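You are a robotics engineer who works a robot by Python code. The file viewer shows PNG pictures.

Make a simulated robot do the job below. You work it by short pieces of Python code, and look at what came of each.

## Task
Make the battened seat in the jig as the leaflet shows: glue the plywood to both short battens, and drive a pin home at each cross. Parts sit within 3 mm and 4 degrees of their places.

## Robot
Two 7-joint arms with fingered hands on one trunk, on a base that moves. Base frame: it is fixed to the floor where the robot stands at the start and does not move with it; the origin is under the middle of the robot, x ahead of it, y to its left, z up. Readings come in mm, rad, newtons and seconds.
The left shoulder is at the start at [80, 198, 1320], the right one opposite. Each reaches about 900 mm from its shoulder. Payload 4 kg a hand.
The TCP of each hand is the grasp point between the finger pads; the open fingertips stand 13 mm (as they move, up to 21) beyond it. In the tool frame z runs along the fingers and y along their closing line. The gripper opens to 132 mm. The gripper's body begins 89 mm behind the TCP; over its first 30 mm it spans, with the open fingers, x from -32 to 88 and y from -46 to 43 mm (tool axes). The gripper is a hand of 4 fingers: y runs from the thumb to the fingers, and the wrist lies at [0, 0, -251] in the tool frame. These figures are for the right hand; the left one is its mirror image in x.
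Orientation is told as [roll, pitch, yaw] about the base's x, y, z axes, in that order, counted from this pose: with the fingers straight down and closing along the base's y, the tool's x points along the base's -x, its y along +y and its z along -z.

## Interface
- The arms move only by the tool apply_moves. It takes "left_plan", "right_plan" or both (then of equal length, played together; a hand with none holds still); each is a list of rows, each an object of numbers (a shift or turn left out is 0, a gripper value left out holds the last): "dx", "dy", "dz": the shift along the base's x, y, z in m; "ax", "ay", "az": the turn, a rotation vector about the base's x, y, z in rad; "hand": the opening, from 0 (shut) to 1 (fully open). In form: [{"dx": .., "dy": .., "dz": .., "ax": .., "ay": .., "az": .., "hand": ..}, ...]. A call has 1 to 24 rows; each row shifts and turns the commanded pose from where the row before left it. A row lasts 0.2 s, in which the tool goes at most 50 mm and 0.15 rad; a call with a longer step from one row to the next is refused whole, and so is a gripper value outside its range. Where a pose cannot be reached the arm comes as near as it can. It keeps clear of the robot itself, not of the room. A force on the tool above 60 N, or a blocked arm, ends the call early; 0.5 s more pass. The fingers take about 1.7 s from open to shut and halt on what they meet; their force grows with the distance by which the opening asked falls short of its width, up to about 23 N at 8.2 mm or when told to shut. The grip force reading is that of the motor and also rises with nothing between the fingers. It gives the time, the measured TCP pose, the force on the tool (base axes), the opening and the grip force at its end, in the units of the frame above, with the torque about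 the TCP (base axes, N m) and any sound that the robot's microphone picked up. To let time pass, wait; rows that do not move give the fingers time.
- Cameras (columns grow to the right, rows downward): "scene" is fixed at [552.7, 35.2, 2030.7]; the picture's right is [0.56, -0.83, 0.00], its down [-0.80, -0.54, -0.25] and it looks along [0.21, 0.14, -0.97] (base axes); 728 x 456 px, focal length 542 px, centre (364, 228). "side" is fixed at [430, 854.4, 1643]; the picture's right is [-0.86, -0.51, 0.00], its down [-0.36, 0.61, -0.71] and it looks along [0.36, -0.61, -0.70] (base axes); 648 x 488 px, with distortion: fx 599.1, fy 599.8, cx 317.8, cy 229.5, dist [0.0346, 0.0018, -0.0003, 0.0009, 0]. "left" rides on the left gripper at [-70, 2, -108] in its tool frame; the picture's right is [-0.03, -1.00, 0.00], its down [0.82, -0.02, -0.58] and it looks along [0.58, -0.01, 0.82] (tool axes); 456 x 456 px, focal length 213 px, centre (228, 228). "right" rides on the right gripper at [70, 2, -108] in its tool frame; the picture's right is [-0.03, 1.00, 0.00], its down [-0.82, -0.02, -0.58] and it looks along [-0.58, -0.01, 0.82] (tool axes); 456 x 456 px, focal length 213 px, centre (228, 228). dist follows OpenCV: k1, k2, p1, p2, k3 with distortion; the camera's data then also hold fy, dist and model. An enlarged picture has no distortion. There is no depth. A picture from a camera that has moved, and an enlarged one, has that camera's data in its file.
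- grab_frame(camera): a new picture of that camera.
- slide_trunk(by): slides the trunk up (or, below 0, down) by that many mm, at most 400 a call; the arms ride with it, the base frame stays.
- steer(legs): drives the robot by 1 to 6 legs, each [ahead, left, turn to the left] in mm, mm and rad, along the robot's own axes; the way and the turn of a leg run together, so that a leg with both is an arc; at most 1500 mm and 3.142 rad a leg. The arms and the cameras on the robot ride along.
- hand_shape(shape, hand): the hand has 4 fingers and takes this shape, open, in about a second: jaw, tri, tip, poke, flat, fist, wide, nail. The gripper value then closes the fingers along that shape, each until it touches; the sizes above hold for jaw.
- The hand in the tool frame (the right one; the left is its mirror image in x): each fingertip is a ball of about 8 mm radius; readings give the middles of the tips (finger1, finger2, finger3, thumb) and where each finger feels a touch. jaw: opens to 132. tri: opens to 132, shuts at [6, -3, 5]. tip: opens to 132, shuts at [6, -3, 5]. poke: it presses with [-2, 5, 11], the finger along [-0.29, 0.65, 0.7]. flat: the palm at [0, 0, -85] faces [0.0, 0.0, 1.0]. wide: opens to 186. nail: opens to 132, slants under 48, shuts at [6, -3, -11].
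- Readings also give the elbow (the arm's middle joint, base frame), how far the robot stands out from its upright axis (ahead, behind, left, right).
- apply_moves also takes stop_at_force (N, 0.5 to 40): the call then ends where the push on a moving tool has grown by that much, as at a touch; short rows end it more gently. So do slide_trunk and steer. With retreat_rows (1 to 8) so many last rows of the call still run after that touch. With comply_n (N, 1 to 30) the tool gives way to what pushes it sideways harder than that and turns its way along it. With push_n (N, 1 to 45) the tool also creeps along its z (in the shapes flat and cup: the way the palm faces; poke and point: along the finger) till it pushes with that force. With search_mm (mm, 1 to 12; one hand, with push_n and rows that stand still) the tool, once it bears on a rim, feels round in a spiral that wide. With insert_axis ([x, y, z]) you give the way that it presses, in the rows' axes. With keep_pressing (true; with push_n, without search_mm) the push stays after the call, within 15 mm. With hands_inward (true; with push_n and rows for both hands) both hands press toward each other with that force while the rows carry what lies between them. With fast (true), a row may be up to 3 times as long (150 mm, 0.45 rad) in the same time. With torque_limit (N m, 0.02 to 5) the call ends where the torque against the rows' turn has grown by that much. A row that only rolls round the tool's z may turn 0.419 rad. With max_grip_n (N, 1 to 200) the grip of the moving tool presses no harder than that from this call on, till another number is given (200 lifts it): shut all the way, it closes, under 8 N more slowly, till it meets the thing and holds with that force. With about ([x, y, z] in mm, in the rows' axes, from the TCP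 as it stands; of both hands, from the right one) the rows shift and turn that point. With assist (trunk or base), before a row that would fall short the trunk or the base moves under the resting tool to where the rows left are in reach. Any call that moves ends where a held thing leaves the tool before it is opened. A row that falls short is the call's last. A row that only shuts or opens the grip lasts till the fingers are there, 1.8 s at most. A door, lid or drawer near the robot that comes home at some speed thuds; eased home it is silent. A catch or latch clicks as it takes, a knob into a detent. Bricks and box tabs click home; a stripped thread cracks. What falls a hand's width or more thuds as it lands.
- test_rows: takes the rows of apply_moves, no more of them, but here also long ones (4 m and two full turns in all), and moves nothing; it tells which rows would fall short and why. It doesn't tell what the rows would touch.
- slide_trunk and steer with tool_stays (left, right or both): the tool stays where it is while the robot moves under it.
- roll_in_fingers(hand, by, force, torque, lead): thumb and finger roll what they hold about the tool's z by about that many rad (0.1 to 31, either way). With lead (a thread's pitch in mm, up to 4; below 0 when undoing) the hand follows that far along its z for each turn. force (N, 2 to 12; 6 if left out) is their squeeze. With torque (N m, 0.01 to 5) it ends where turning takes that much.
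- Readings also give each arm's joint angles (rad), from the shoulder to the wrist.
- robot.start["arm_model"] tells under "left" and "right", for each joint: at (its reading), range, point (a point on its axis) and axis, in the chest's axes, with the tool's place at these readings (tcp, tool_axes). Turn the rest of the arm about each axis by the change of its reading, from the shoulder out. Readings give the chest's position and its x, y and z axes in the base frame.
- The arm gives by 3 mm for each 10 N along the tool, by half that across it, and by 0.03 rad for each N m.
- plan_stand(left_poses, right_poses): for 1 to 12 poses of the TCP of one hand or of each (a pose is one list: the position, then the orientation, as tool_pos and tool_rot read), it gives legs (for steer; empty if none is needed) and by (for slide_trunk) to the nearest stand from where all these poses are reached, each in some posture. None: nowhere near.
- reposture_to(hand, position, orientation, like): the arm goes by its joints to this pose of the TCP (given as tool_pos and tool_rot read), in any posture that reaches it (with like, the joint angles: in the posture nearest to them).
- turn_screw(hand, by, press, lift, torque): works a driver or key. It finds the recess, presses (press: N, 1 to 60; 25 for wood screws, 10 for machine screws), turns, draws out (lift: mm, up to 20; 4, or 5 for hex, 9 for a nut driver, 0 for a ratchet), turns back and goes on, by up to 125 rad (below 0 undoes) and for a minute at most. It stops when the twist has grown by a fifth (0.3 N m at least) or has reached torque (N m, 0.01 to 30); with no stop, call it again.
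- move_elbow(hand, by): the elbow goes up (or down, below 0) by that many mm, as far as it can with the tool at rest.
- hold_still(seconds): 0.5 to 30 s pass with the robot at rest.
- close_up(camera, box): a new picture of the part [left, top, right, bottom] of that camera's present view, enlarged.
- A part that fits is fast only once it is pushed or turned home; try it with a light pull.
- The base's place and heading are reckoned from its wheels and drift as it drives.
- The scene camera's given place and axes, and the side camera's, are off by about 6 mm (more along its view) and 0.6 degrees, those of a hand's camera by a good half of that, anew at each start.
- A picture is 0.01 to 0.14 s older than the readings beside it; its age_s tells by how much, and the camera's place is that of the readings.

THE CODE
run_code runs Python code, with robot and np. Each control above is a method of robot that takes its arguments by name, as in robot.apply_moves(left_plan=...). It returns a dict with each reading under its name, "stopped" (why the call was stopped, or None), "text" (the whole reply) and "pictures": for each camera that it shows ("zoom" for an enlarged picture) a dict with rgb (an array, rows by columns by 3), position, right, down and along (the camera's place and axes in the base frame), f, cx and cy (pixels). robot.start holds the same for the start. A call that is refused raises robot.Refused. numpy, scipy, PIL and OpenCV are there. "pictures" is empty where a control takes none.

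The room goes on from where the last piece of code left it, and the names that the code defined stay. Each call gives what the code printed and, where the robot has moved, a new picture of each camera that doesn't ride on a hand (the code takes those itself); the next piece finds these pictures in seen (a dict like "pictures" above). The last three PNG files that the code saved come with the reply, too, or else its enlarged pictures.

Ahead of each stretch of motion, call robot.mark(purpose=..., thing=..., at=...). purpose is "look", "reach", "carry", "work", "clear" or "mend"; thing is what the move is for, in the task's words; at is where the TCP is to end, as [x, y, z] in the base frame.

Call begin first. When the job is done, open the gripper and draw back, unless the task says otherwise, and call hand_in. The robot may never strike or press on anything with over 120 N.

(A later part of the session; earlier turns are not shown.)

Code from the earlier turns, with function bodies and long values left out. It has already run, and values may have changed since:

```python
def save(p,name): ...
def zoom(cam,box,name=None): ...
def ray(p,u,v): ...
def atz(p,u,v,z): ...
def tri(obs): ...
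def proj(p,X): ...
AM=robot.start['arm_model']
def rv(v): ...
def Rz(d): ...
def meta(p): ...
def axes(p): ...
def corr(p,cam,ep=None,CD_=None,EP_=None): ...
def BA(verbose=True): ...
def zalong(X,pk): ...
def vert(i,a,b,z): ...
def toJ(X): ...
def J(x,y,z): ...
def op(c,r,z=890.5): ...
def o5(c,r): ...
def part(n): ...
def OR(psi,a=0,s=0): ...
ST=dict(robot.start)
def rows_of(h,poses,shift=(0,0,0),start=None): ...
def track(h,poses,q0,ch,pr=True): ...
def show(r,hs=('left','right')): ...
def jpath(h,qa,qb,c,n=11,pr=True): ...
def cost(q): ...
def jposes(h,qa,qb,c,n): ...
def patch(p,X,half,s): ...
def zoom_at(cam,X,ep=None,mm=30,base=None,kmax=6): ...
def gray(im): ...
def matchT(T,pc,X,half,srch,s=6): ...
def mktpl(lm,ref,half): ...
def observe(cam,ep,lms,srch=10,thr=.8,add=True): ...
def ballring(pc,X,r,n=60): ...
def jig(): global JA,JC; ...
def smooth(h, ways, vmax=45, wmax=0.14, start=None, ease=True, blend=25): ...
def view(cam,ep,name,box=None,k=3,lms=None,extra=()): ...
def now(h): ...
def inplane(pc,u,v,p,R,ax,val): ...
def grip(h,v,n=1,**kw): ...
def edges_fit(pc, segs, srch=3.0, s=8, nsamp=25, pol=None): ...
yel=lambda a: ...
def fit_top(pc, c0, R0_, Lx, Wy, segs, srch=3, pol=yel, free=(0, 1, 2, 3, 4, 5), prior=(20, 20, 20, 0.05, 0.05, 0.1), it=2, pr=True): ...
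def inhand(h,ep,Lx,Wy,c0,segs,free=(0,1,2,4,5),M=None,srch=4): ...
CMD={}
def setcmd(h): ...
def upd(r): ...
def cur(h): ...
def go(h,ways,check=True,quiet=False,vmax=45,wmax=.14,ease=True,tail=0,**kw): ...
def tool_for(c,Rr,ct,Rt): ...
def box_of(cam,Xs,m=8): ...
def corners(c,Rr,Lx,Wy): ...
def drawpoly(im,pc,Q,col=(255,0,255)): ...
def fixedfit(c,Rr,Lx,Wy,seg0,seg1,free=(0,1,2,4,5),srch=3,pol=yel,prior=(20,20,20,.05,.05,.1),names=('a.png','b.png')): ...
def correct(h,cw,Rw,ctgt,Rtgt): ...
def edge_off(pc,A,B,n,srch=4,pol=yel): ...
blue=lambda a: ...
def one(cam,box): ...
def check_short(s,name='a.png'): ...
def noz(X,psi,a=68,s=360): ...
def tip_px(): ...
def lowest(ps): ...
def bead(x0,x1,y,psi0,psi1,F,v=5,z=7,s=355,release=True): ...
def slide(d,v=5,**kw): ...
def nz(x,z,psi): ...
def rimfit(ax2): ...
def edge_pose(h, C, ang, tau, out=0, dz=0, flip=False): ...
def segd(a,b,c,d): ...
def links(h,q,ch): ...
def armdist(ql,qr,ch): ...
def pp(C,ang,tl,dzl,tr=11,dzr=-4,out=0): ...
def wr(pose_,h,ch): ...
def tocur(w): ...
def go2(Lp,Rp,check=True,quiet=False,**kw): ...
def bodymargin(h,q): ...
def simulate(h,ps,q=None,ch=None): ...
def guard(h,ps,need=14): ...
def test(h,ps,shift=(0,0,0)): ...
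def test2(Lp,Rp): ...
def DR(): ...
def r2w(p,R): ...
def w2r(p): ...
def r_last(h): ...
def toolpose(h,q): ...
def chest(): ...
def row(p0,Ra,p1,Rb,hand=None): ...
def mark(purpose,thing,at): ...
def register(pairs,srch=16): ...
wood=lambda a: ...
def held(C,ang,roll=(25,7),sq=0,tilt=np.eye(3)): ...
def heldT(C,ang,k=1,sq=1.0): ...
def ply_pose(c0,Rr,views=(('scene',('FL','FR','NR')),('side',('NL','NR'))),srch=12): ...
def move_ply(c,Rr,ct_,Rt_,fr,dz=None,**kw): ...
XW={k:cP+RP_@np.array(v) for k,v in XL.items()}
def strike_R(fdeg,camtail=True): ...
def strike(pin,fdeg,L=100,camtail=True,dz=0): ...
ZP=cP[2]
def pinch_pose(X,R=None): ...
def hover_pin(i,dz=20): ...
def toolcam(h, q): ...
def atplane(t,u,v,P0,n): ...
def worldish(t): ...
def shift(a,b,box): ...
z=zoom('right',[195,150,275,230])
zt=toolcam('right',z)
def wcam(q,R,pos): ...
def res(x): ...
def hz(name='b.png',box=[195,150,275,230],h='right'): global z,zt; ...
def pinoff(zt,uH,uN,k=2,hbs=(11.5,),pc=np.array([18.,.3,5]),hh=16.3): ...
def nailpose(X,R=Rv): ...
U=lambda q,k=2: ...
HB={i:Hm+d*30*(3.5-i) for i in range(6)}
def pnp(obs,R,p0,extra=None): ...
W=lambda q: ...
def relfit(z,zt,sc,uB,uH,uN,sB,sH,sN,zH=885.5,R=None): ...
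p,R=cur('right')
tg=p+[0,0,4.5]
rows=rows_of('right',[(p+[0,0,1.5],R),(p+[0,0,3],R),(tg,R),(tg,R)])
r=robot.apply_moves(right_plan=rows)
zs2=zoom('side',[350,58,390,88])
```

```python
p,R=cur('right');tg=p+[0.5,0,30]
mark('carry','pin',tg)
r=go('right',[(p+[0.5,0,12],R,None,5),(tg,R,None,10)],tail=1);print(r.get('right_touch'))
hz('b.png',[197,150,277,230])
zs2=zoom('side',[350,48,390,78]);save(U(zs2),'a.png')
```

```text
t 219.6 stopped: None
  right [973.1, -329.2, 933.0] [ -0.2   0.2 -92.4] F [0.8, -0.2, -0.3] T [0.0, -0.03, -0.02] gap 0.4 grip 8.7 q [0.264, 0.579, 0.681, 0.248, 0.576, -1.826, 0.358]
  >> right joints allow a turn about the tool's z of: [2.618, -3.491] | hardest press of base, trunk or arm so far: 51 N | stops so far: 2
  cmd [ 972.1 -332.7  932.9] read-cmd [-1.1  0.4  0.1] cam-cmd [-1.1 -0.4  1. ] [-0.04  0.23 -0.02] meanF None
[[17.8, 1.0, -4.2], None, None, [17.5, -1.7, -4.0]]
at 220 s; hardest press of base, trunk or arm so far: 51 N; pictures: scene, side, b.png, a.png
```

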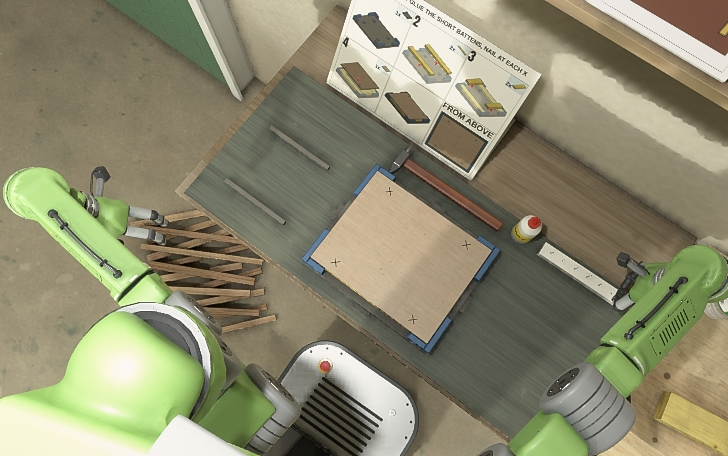

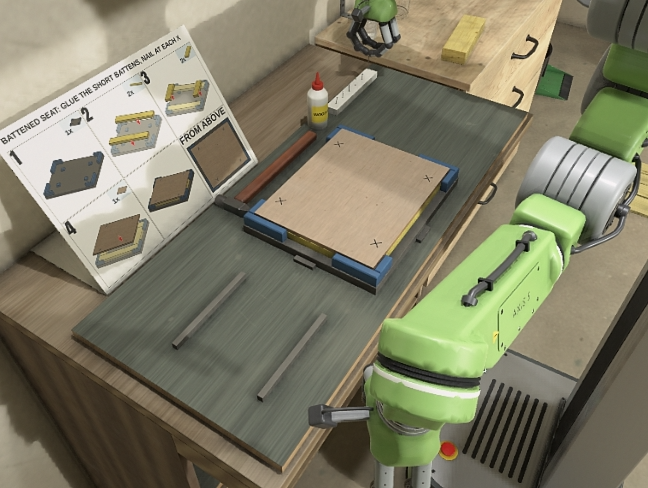

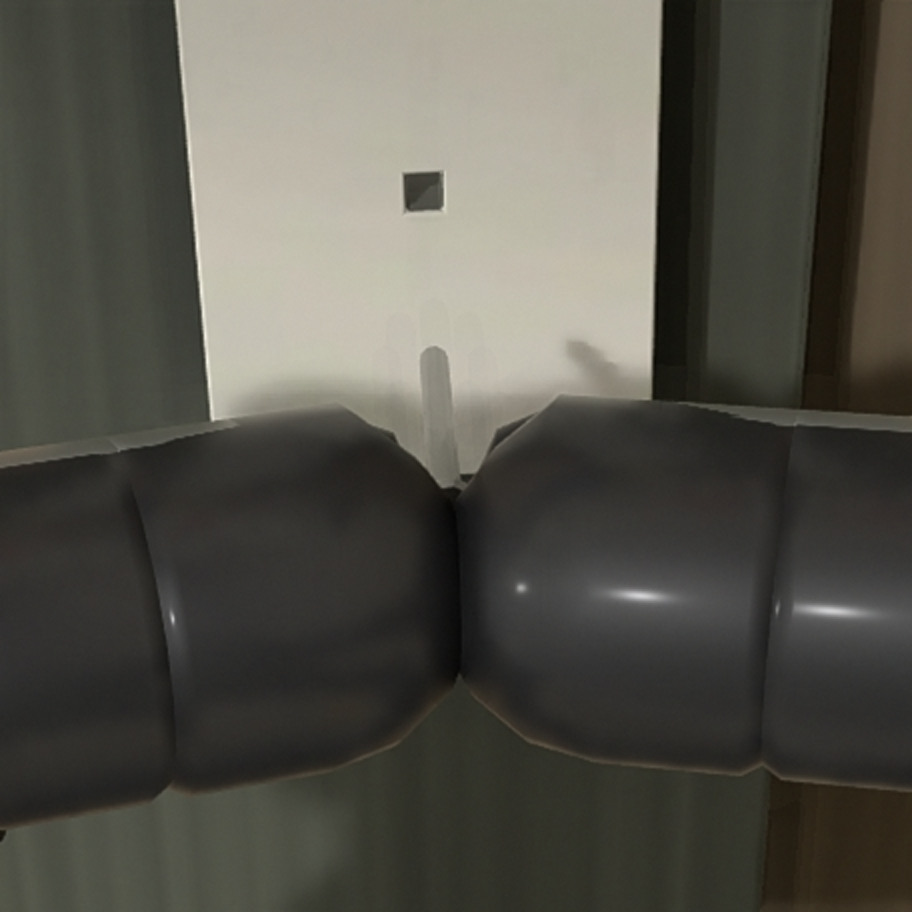

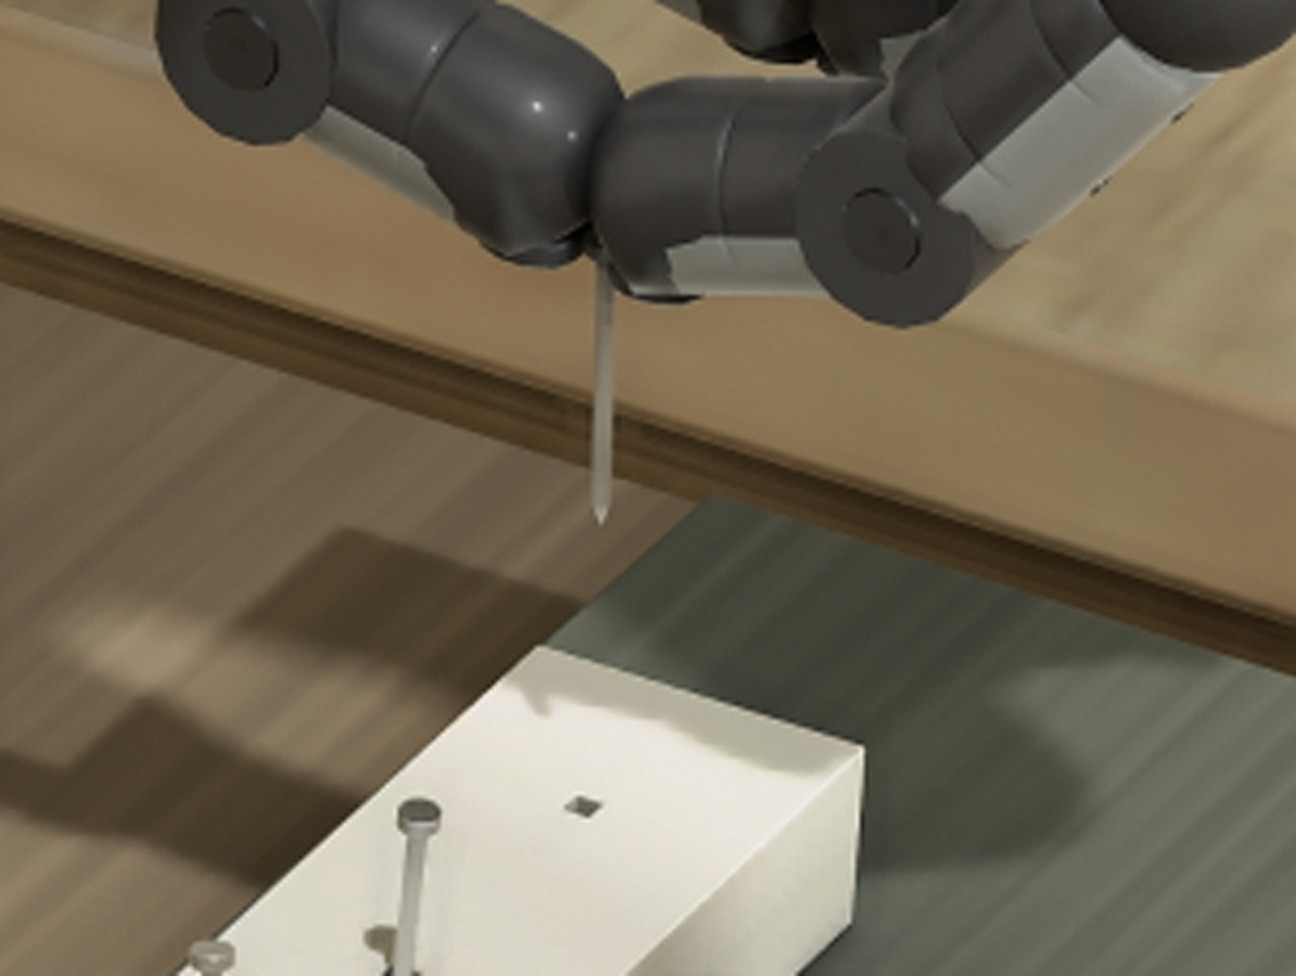

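```python
def heldpin(z,zt,sc,uB,sB,uT,sT,uN=None,sN=None):
    R=CMD['right'][1];Bt=atplane(zt,uB[0]/2,uB[1]/2,[18.2,0,0],np.array([1.,0,0]))
    c0=CMD['right'][0]+R@zt['position'];B0=c0+R@(Bt-zt['position'])
    o,d=ray(sc,sB[0]/2,sB[1]/2);B=o+d*((B0-o)@d);c=c0+B-B0
    T,e=tri([(wcam(z,R,c),uT[0]/2,uT[1]/2),(sc,sT[0]/2,sT[1]/2)]);Tt=R.T@(T-B)+Bt
    print('Bt',Bt.round(2),'shift',(B-B0).round(2),'tip tool',Tt.round(2),np.round(e,2))
    if uN:
        N,e=tri([(wcam(z,R,c),uN[0]/2,uN[1]/2),(sc,sN[0]/2,sN[1]/2)]);Nt=R.T@(N-B)+Bt
        print('head tool',Nt.round(2),np.round(e,2),'len',np.linalg.norm(Tt-Nt),'lean',np.degrees((Tt-Nt)[:2]/(Tt-Nt)[2]))
    return Tt
Tt=heldpin(z,zt,corr(zs2,'side'),(458,583),(610,156),(434,350),(600,524),(449,518),(603,236))
for L in(24,25,26):
    Nt=atplane(zt,449/2,518/2,[0,0,-4.4],np.array([0,0,1.]));T2=atplane(zt,434/2,350/2,[0,0,-4.4+L],np.array([0,0,1.]));print(L,Nt.round(2),T2.round(2),np.degrees((T2-Nt)[:2]/L))
print(XW,ZP)
for nm in XW:
  for yaw in(-92,-45,0,45,90):
    R=OR(yaw,0,0);X=np.r_[XW[nm][:2],ZP]-R@Tt
    p0,R0_=cur('right');ps=smooth('right',[(p0+[-60,20,40],R0_),(X+[0,0,50],R),(X,R)]);Q,E,Mg=simulate('right',ps)
    print(nm,yaw,Q[-1].round(2),round(E.max(),1),Mg.min().round())
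```

```text
Bt [18.2   0.48 -9.92] shift [-0.16  0.5  -0.97] tip tool [15.51  0.41 22.94] [0.24 0.24]
head tool [18.16  0.44 -3.17] [0.2 0.2] len 26.2439204624815 lean [-5.79628739 -0.06258516]
24 [18.63  0.25 -4.4 ] [16.76  0.16 19.6 ] [-4.4552584  -0.22399322]
25 [18.63  0.25 -4.4 ] [16.34  0.18 20.6 ] [-5.23640575 -0.16893135]
26 [18.63  0.25 -4.4 ] [15.92  0.2  21.6 ] [-5.95746484 -0.118105  ]
{'FL': array([888.15508727, 195.40080039, 913.79054828]), 'FR': array([880.17036044,  -4.43944079, 913.44105924]), 'NL': array([693.3107062 , 203.1863171 , 913.56055815]), 'NR': array([685.32597937,   3.34607592, 913.21106911])} 913.5008086932805
FL -92 [-0.66  0.88  0.37  0.15  0.51 -1.68  1.22] 0.0 123.0
FL -45 [-0.66  1.06  0.09  0.22  0.5  -1.65  0.38] 0.0 127.0
FL 0 [-0.67  1.17 -0.17  0.41  0.51 -1.68 -0.39] 6.0 129.0
FL 45 [-0.68  1.3  -0.25  0.26  0.46 -1.56 -1.21] 11.9 128.0
FL 90 [-0.46  1.32 -0.44  0.04  0.92 -0.79  2.99] 174.0 126.0
FR -92 [-0.35  0.07  1.22  0.29  0.63 -1.93  1.02] 0.0 111.0
FR -45 [-0.35  0.14  1.08  0.39  0.65 -1.98  0.22] 0.0 119.0
FR 0 [-0.36  0.2   0.95  0.5   0.68 -2.03 -0.52] 0.0 123.0
FR 45 [-0.39  0.22  0.86  0.61  0.71 -2.09 -1.25] 0.0 122.0
FR 90 [-0.08 -0.42  1.65  0.04  0.77 -1.15  2.99] 163.4 49.0
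NL -92 [-0.94 -0.07  1.33  0.33  0.64 -1.95  1.62] 0.0 37.0
NL -45 [-0.93 -0.01  1.26  0.35  0.65 -1.97  0.79] 0.0 43.0
NL 0 [-0.93  0.07  1.13  0.44  0.67 -2.01  0.04] 0.0 49.0
NL 45 [-0.95  0.12  1.01  0.55  0.7  -2.06 -0.7 ] 0.0 51.0
NL 90 [-0.55 -0.64  1.65  0.04  1.13 -0.81  2.99] 226.3 26.0
NR -92 [-0.59 -0.82  1.5   1.05  0.74 -2.14  1.38] 0.0 6.0
NR -45 [-0.58 -0.76  1.5   0.99  0.74 -2.14  0.55] 0.0 7.0
NR 0 [-0.6  -0.71  1.49  0.95  0.74 -2.14 -0.22] 0.0 6.0
NR 45 [-0.63 -0.65  1.37  1.05  0.79 -2.21 -0.93] 0.0 9.0
NR 90 [-0.05 -1.14  1.65  0.7   0.86 -1.2   2.99] 205.2 -25.0
at 220 s; hardest press of base, trunk or arm so far: 51 N; pictures: none, as the robot has not moved
```

```python
def pinR(yaw,d):
    R=OR(yaw,0,0);d=np.array(d,float)/np.linalg.norm(d);ax=np.cross(d,[0,0,1.]);return R@rv(ax/max(np.linalg.norm(ax),1e-9)*np.arcsin(np.linalg.norm(ax)))
TIP=np.array([16.0,0.3,21.9]);dP=np.array([-0.096,-0.002,0.995])
Rp=pinR(-92,dP);print(Rp@dP)
def tp(X,R): return (np.array(X,float)-R@TIP,R)
p,R=cur('right');X=np.r_[XW['FR'][:2],ZP+12]
ways=[tp([945,-285,945],R),tp([860,-130,955],Rp),tp(X+[-3,-12,14],Rp),tp(X,Rp)+(None,15)]
mark('carry','pin',ways[-1][0])
r=go('right',ways,vmax=38,tail=1);print(r.get('right_touch'))
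hz('b.png',[197,130,277,210])
def szoom(X,name='a.png',w=40,cam='side',k=2):
    p0=corr(robot.grab_frame(camera=cam)['pictures'][cam],cam);u=proj(p0,X);H,W=p0['rgb'].shape[:2];h=w*H/W
    q=zoom(cam,[float(u[0]-w/2),float(u[1]-h/2),float(u[0]+w/2),float(u[1]+h/2)]);save(U(q,k),name);return q
zs2=szoom(X+[0,0,12],w=50)
```

```text
[ 0.          0.         -0.99962243]
t 222.6 stopped: None
  right [880.4, -18.9, 946.4] [  0.1   5.3 -92.3] F [0.5, -0.2, 0.6] T [-0.01, 0.01, 0.01] gap 0.4 grip 9.0 q [-0.3, -0.024, 1.337, 0.291, 0.702, -1.909, 0.963]
  >> right joints allow a turn about the tool's z of: [2.094, -4.189] | heard: thud | hardest press of base, trunk or arm so far: 51 N | stops so far: 2
  cmd [879.2 -22.4 945.8] read-cmd [-1.4  0.3  0.6] cam-cmd [-3.2  0.2  1.5] [-0.25  0.1  -0.19] meanF None
None
at 223 s; hardest press of base, trunk or arm so far: 51 N; pictures: scene, side, b.png, a.png
```

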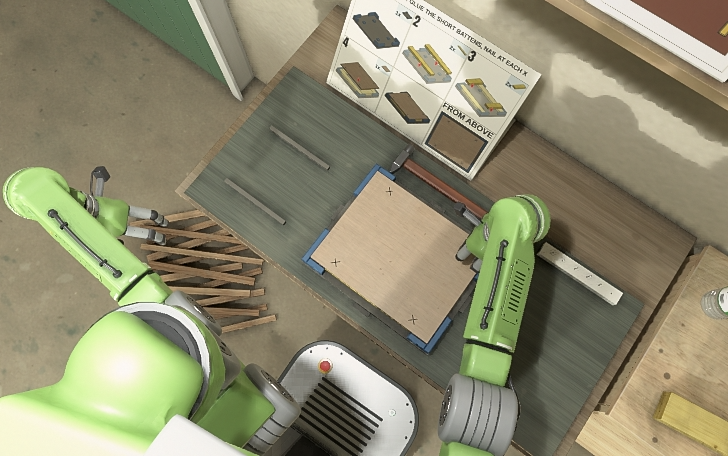

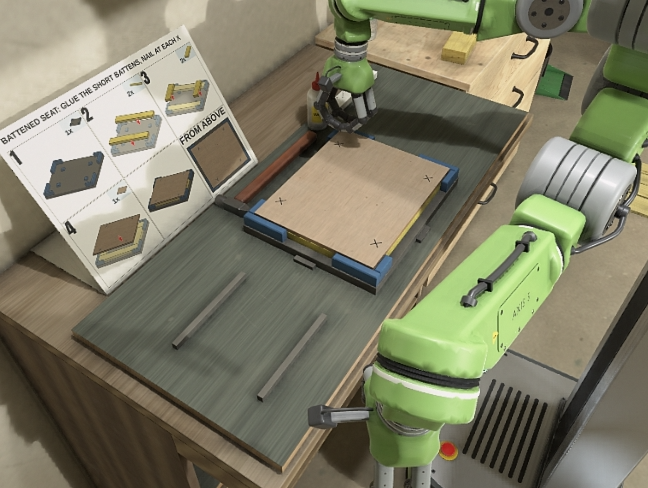

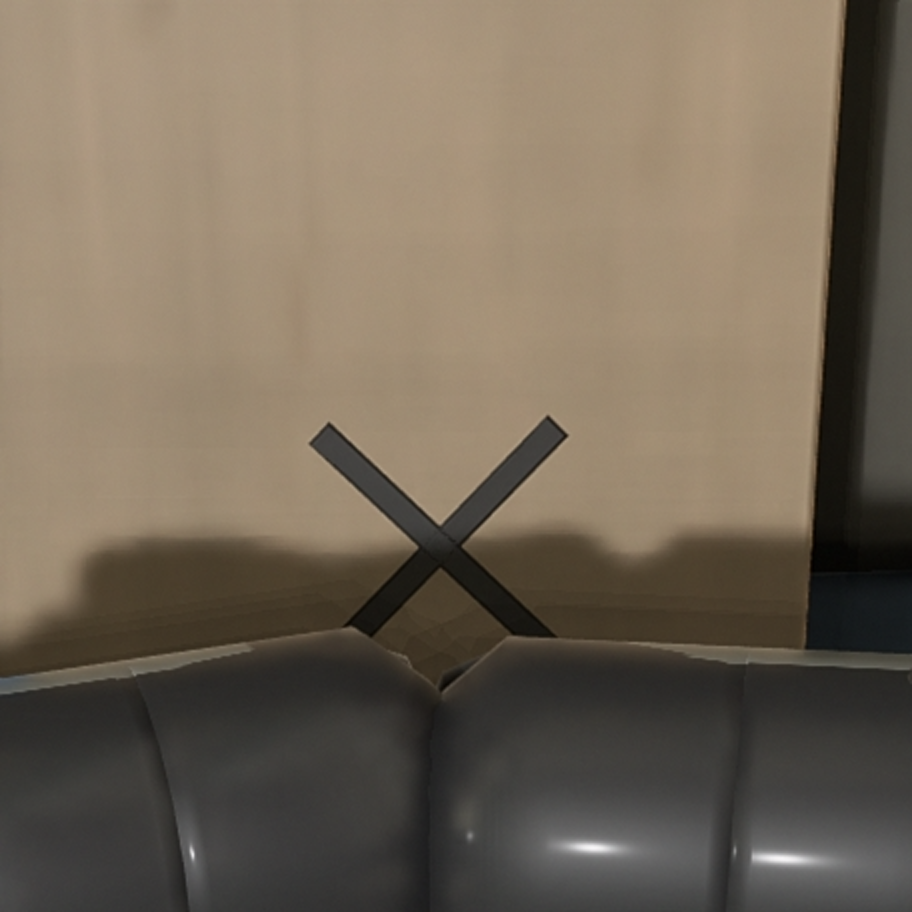

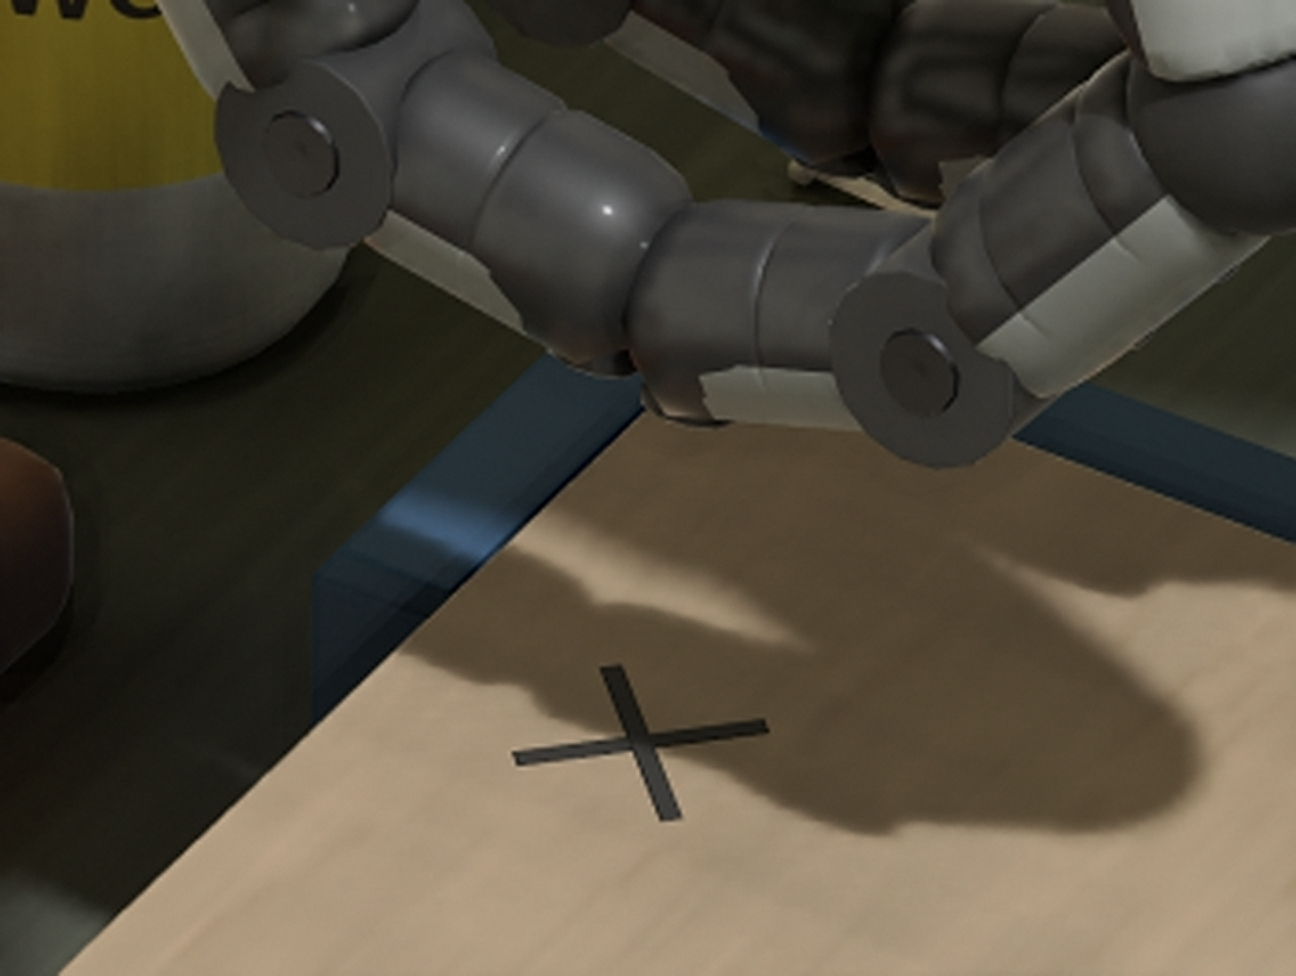

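```python
print(r['text'][-900:])
q1=zoom('side',[330,85,430,160]);save(U(q1),'a.png')
q2=zoom('scene',[470,230,640,380]);save(U(q2),'c.png')
pr=robot.grab_frame(camera='right')['pictures']['right'];save(U(pr),'b.png')
```

```text
1.421, -0.522, 1.634, 0.682, 1.244, -2.601, 1.85]
left_elbow: [438.0, 290.9, 1213.5]
right_tool_pos: [880.4, -18.9, 946.4]
right_tool_rot: [0.002, 0.093, -1.611]
right_contact_force: [0.5, -0.2, 0.6]
right_torque: [-0.01, 0.01, 0.01]
right_finger_gap: 0.4
right_grasp_force: 9.0
right_shape: nail
right_fingertips: [[17.7, 3.8, -11.9], [-17.3, 6.1, -10.3], [-18.4, -6.1, -10.6], [17.7, -7.5, -10.3]]
right_joint angles: [-0.3, -0.024, 1.337, 0.291, 0.702, -1.909, 0.963]
right_elbow: [587.6, -136.5, 1223.7]
right joints allow a turn about the tool's z of: [2.094, -4.189]
trunk travel left (down, up): [-816.0, 24.0]
robot x, y, heading: [341.8, 13.2, 0.009]
stands out: [596.0, 275.0, 642.0, 281.0]
chest position: [347.2, 10.4, 1398.7]
chest axes: [[1.0, 0.0063, -0.0014], [-0.0063, 1.0, -0.0011], [0.0014, 0.0011, 1.0]]
heard: thud
hardest press of base, trunk or arm so far: 51 N
stops so far: 2
at 223 s; hardest press of base, trunk or arm so far: 51 N; pictures: a.png, c.png, b.png
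```

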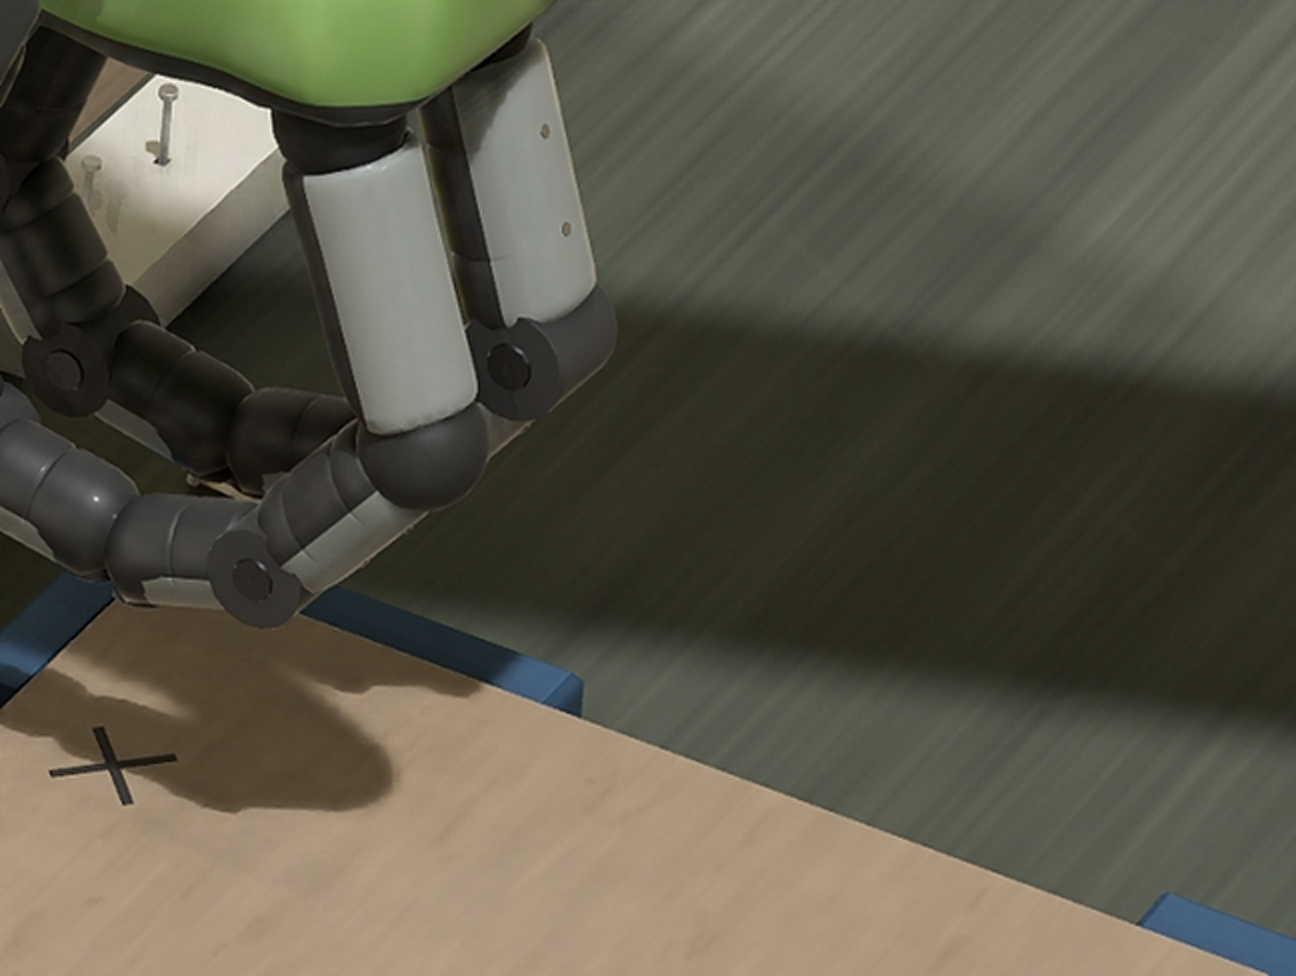

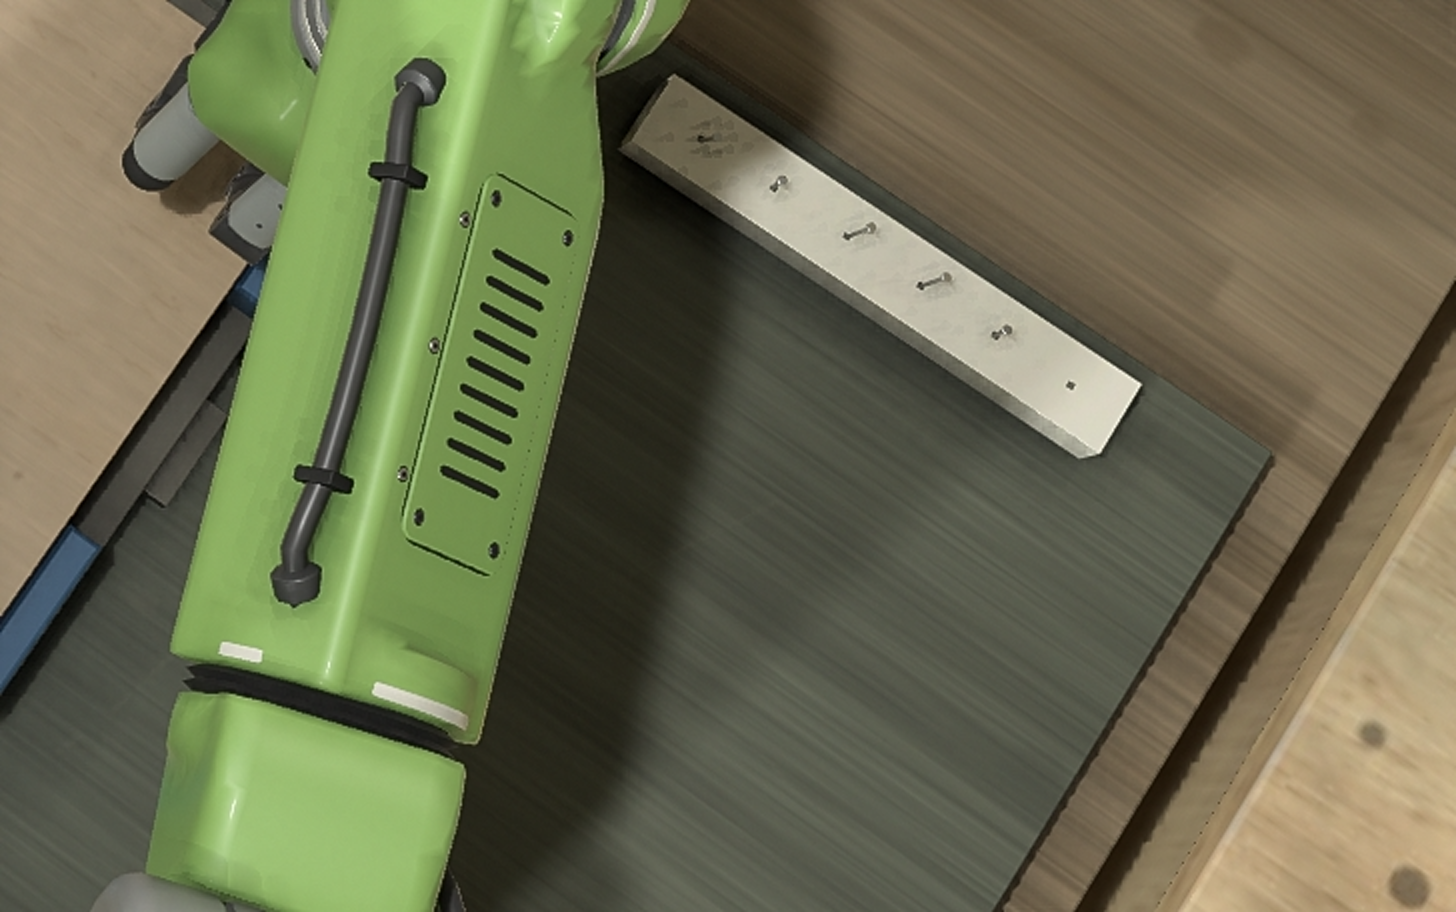

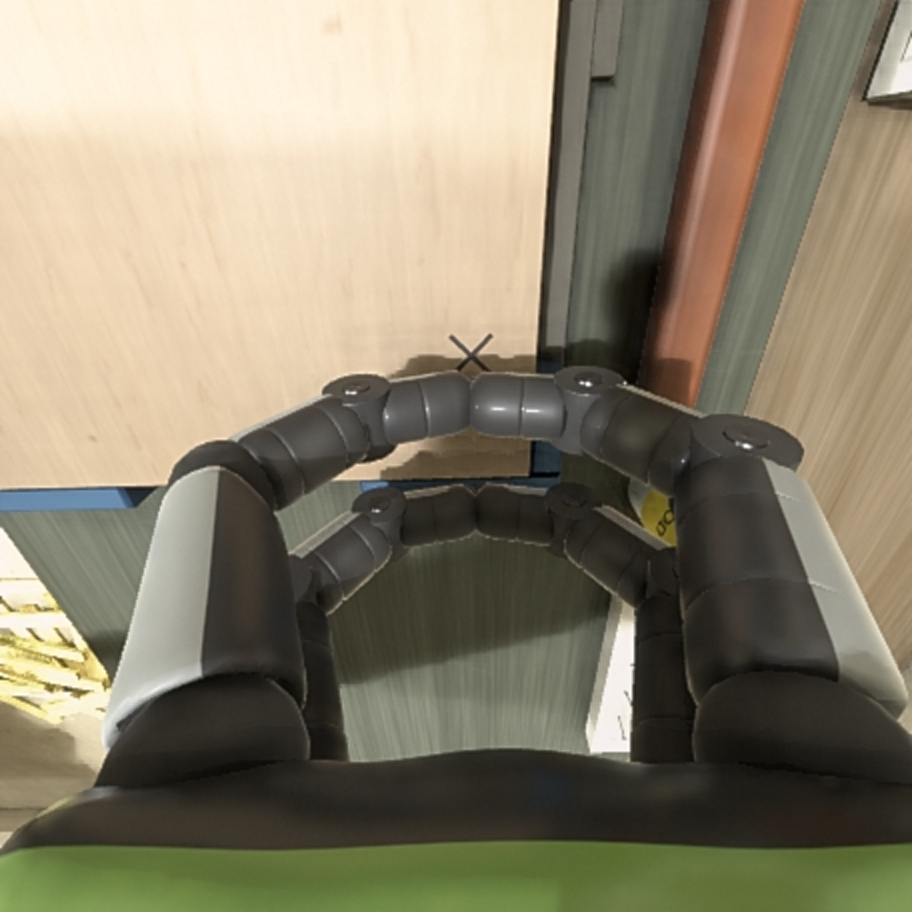

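```python
s1=corr(q1,'side');print('lying pin',atz(s1,192/2,481/2,872.2).round(1),atz(s1,255/2,499/2,871.5).round(1))
p,R=cur('right');c=p+R@zt['position']
Xc=atz(wcam(z,R,c),440/2,545/2,ZP);print('cross in cmd frame',Xc.round(2),XW['FR'].round(2))
sc=corr(zs2,'side');print('cross side',atz(sc,641/2,742/2,ZP).round(2))
print(ST['trunk travel left (down, up)'],AM['right']['lo'],AM['right']['hi'])
print(robot.start['arm_model']['right'])
```

```text
lying pin [ 933.  -129.3  872.2] [ 921.8 -131.   871.5]
cross in cmd frame [880.66  -6.36 913.5 ] [880.17  -4.44 913.44]
cross side [880.18  -4.56 913.5 ]
[-816.0, 24.0] [-1.8675  -1.15192 -0.45379  0.03491 -2.86234 -2.86234 -3.00197] [1.8675  2.16421 1.65806 2.56563 2.86234 2.86234 3.00197]
{'at': [-0.34627, 0.72257, 0.78034, 0.56025, 1.84254, 2.86461, 0.6182], 'range': [[-1.8675, 1.8675], [-1.15192, 2.16421], [-0.45379, 1.65806], [0.03491, 2.56563], [-2.86234, 2.86234], [-2.86234, 2.86234], [-3.00197, 3.00197]], 'point': [[76.4, -198.7, 100.2], [76.6, -198.6, 0.2], [181.4, -160.8, -125.5], [341.3, -103.2, -100.5], [438.2, -68.2, -85.8], [609.9, -6.2, 12.8], [610.2, -6.1, -57.2]], 'axis': [[0.0025, 0.0008, -1.0], [0.3394, -0.9407, 0.0001], [0.3394, -0.9407, 0.0001], [0.3394, -0.9407, 0.0001], [0.8276, 0.2986, 0.4752], [0.708, 0.5024, -0.4963], [0.0045, 0.0014, -1.0]], 'slides': [False, False, False, False, False, False, False], 'tcp': [611.1, -5.9, -238.5], 'tool_axes': [[-1.0, 0.0002, -0.0045], [0.0002, 1.0, 0.0014], [0.0045, 0.0014, -1.0]], 'A': array([[ 0.00249999,  0.0008    , -0.99999656],
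       [ 0.33938153, -0.9406488 ,  0.00009999],
       [ 0.33938153, -0.9406488 ,  0.00009999],
       [ 0.33938153, -0.9406488 ,  0.00009999],
       [ 0.8276419 ,  0.29861512,  0.47522406],
       [ 0.70800586,  0.50240416, -0.49630411],
       [ 0.00449995,  0.00139998, -0.9999889 ]]), 'P': array([[  76.4, -198.7,  100.2],
       [  76.6, -198.6,    0.2],
       [ 181.4, -160.8, -125.5],
       [ 341.3, -103.2, -100.5],
       [ 438.2,  -68.2,  -85.8],
       [ 609.9,   -6.2,   12.8],
       [ 610.2,   -6.1,  -57.2]]), 'lo': array([-1.8675 , -1.15192, -0.45379,  0.03491, -2.86234, -2.86234, -3.00197]), 'hi': array([1.8675 , 2.16421, 1.65806, 2.56563, 2.86234, 2.86234, 3.00197]), 'R': array([[-0.99998986,  0.00019685,  0.00450009],
       [ 0.00020315,  0.999999  ,  0.00139953],
       [-0.00449981,  0.00140043, -0.9999889 ]])}
at 223 s; hardest press of base, trunk or arm so far: 51 N; pictures: none, as the robot has not moved
```

```python
PN=np.array([19.8,0.2,-3.8])
def leanR(yaw,v):
    # hand at this yaw, tilted about its y so that its z lies along the pin (v: hole->head), as far as that tilt goes
    R=OR(yaw,0,0);vx=np.dot(v,R[:,0]);a=np.arctan2(vx,v[2]);R2=R@rv([0,-a,0]);return R2
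v4=np.array([-1.62,1.83,15.72]);R4=leanR(-92,v4);print(R4[:,2],v4/np.linalg.norm(v4))
N4=HB[4]+[-0.5,0.1,0]+v4*[0.3,1,1]
def np_(N,R,up=0): return (np.array(N)-R@(PN+[0,0,up]),R)
p,R=cur('right')
ways=[(p+[-12,-30,22],R,0.075),(np.array([875,-170,972.]),R4,0.075),np_(N4,R4,40)+(0.075,),np_(N4,R4,12)+(0.075,14)]
mark('reach','pin',np_(N4,R4)[0])
r=go('right',ways,vmax=42,tail=2,max_grip_n=5)
hz('b.png',[197,150,277,230])
zs2=szoom(N4+[0,0,3],w=40)
```

```text
[-0.00390996 -0.11196673 -0.99370426] [-0.10183007  0.11503027  0.98812887]
t 225.2 stopped: None
  right [973.3, -299.1, 912.6] [ -0.1  -6.5 -92.3] F [0.2, 0.2, 0.5] T [0.02, -0.05, 0.01] gap 8.7 grip 0.1 q [0.159, 0.522, 0.723, 0.197, 0.412, -1.716, 0.428]
  >> right joints allow a turn about the tool's z of: [2.618, -3.491] | hardest press of base, trunk or arm so far: 51 N | stops so far: 2
  cmd [ 971.4 -301.4  911.6] read-cmd [-0.3 -0.8  1. ] cam-cmd [-1.   0.2  2.8] [-0.09  0.17 -0.22] meanF [0.21, -0.13, -0.19]
at 225 s; hardest press of base, trunk or arm so far: 51 N; pictures: scene, side, b.png, a.png
```

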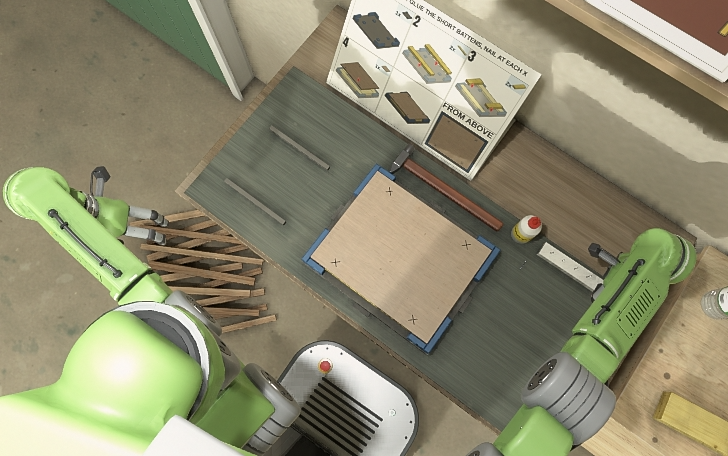

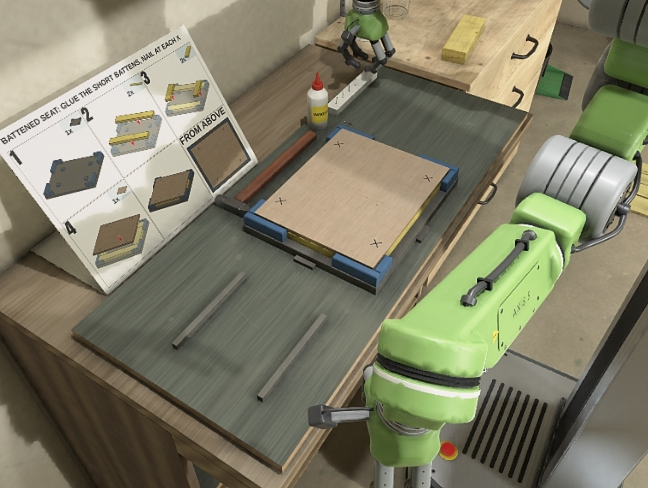

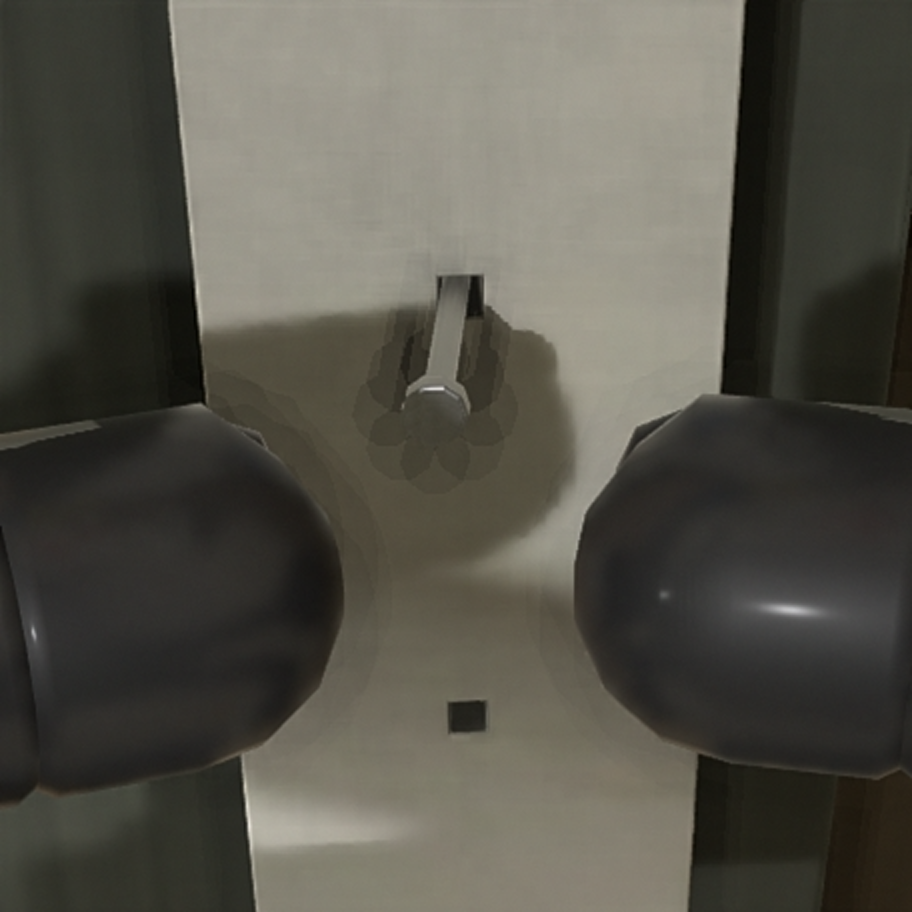

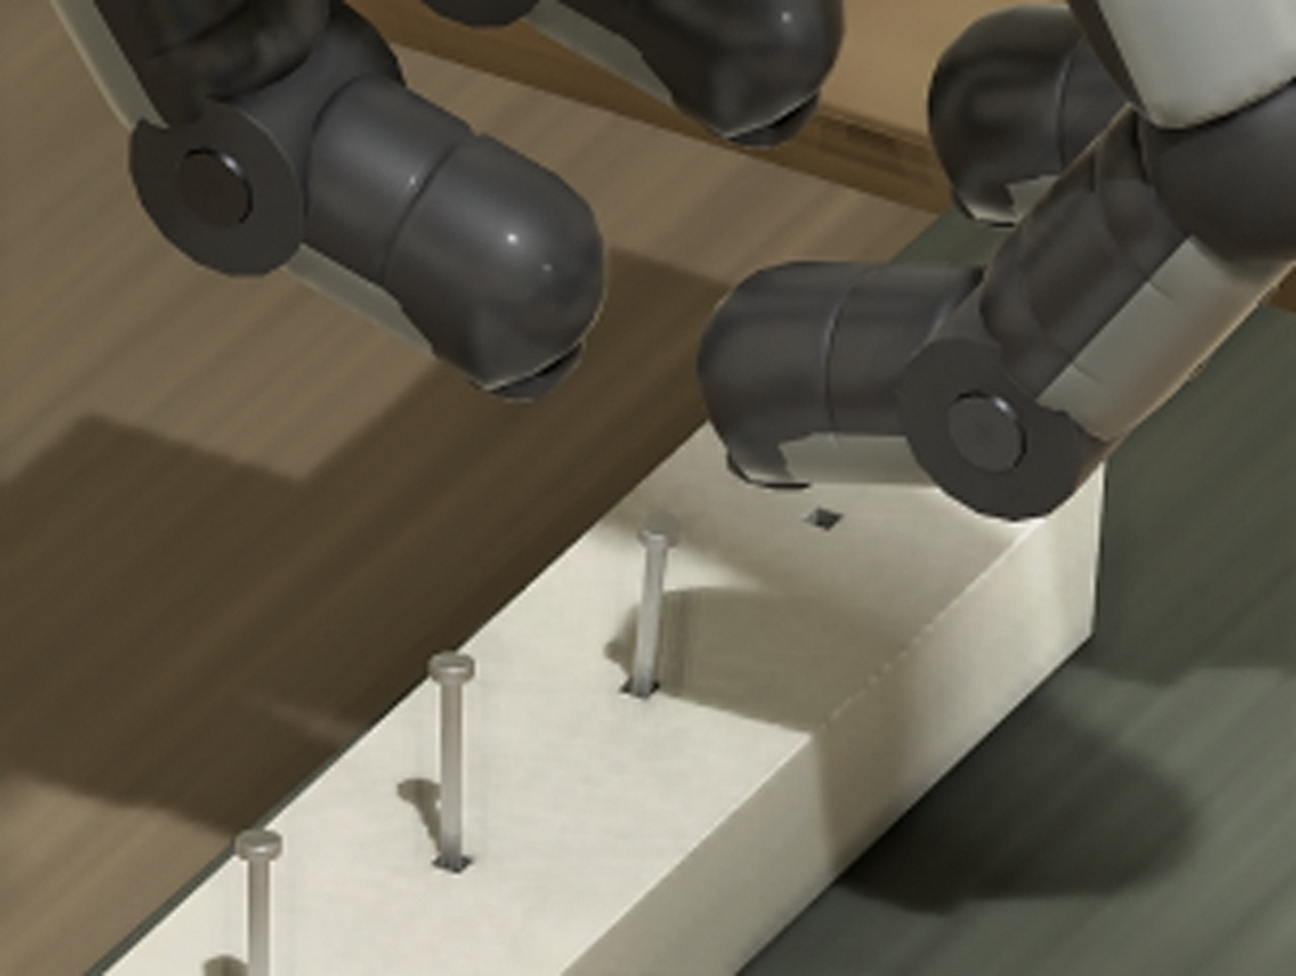

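```python
B,H,N=relfit(z,zt,corr(zs2,'side'),(459,588),(460,296),(436,415),(652,317.5),(640,688),(659,524))
p,R=cur('right');rel=R.T@(N-B);print('head in tool rel',rel.round(2),'hole',(R.T@(H-B)).round(2))
want=np.array([-0.6,-0.9,7.8]);d=R@(rel-want);print('move',d.round(2),'vs nominal',(np_(N4,R4)[0]-p).round(2))
tg=p+d
r=go('right',[(tg,R,None,6)],tail=1)
hz('b.png',[197,160,277,240])
zs2=szoom(N4+[0,0,3],w=40)
```

```text
res [ 0.13 -0.12 -0.14  0.04] [0.04 0.04] | B-H [-1.25  4.5  35.02] N-H [-1.82  1.95 16.05] N-B [ -0.56  -2.54 -18.97] | B-cmd [ 0.13 21.56  8.93]
head in tool rel [-0.42 -0.47 19.13] hole [-0.5   1.41 35.29]
move [  0.39  -1.11 -11.28] vs nominal [ -0.05  -1.34 -11.92]
t 226.2 stopped: None
  right [973.8, -298.9, 901.1] [ -0.2  -6.5 -92.3] F [1.1, 0.9, 0.8] T [-0.02, -0.04, -0.03] gap 8.7 grip 0.0 q [0.161, 0.546, 0.668, 0.199, 0.396, -1.677, 0.412]
  >> right joints allow a turn about the tool's z of: [2.618, -3.491] | hardest press of base, trunk or arm so far: 51 N | stops so far: 2
  cmd [ 971.7 -302.5  900.3] read-cmd [-0.1  0.5  0.8] cam-cmd [-2.7  0.9  2.1] [ 0.    0.12 -0.22] meanF None
at 226 s; hardest press of base, trunk or arm so far: 51 N; pictures: scene, side, b.png, a.png
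```

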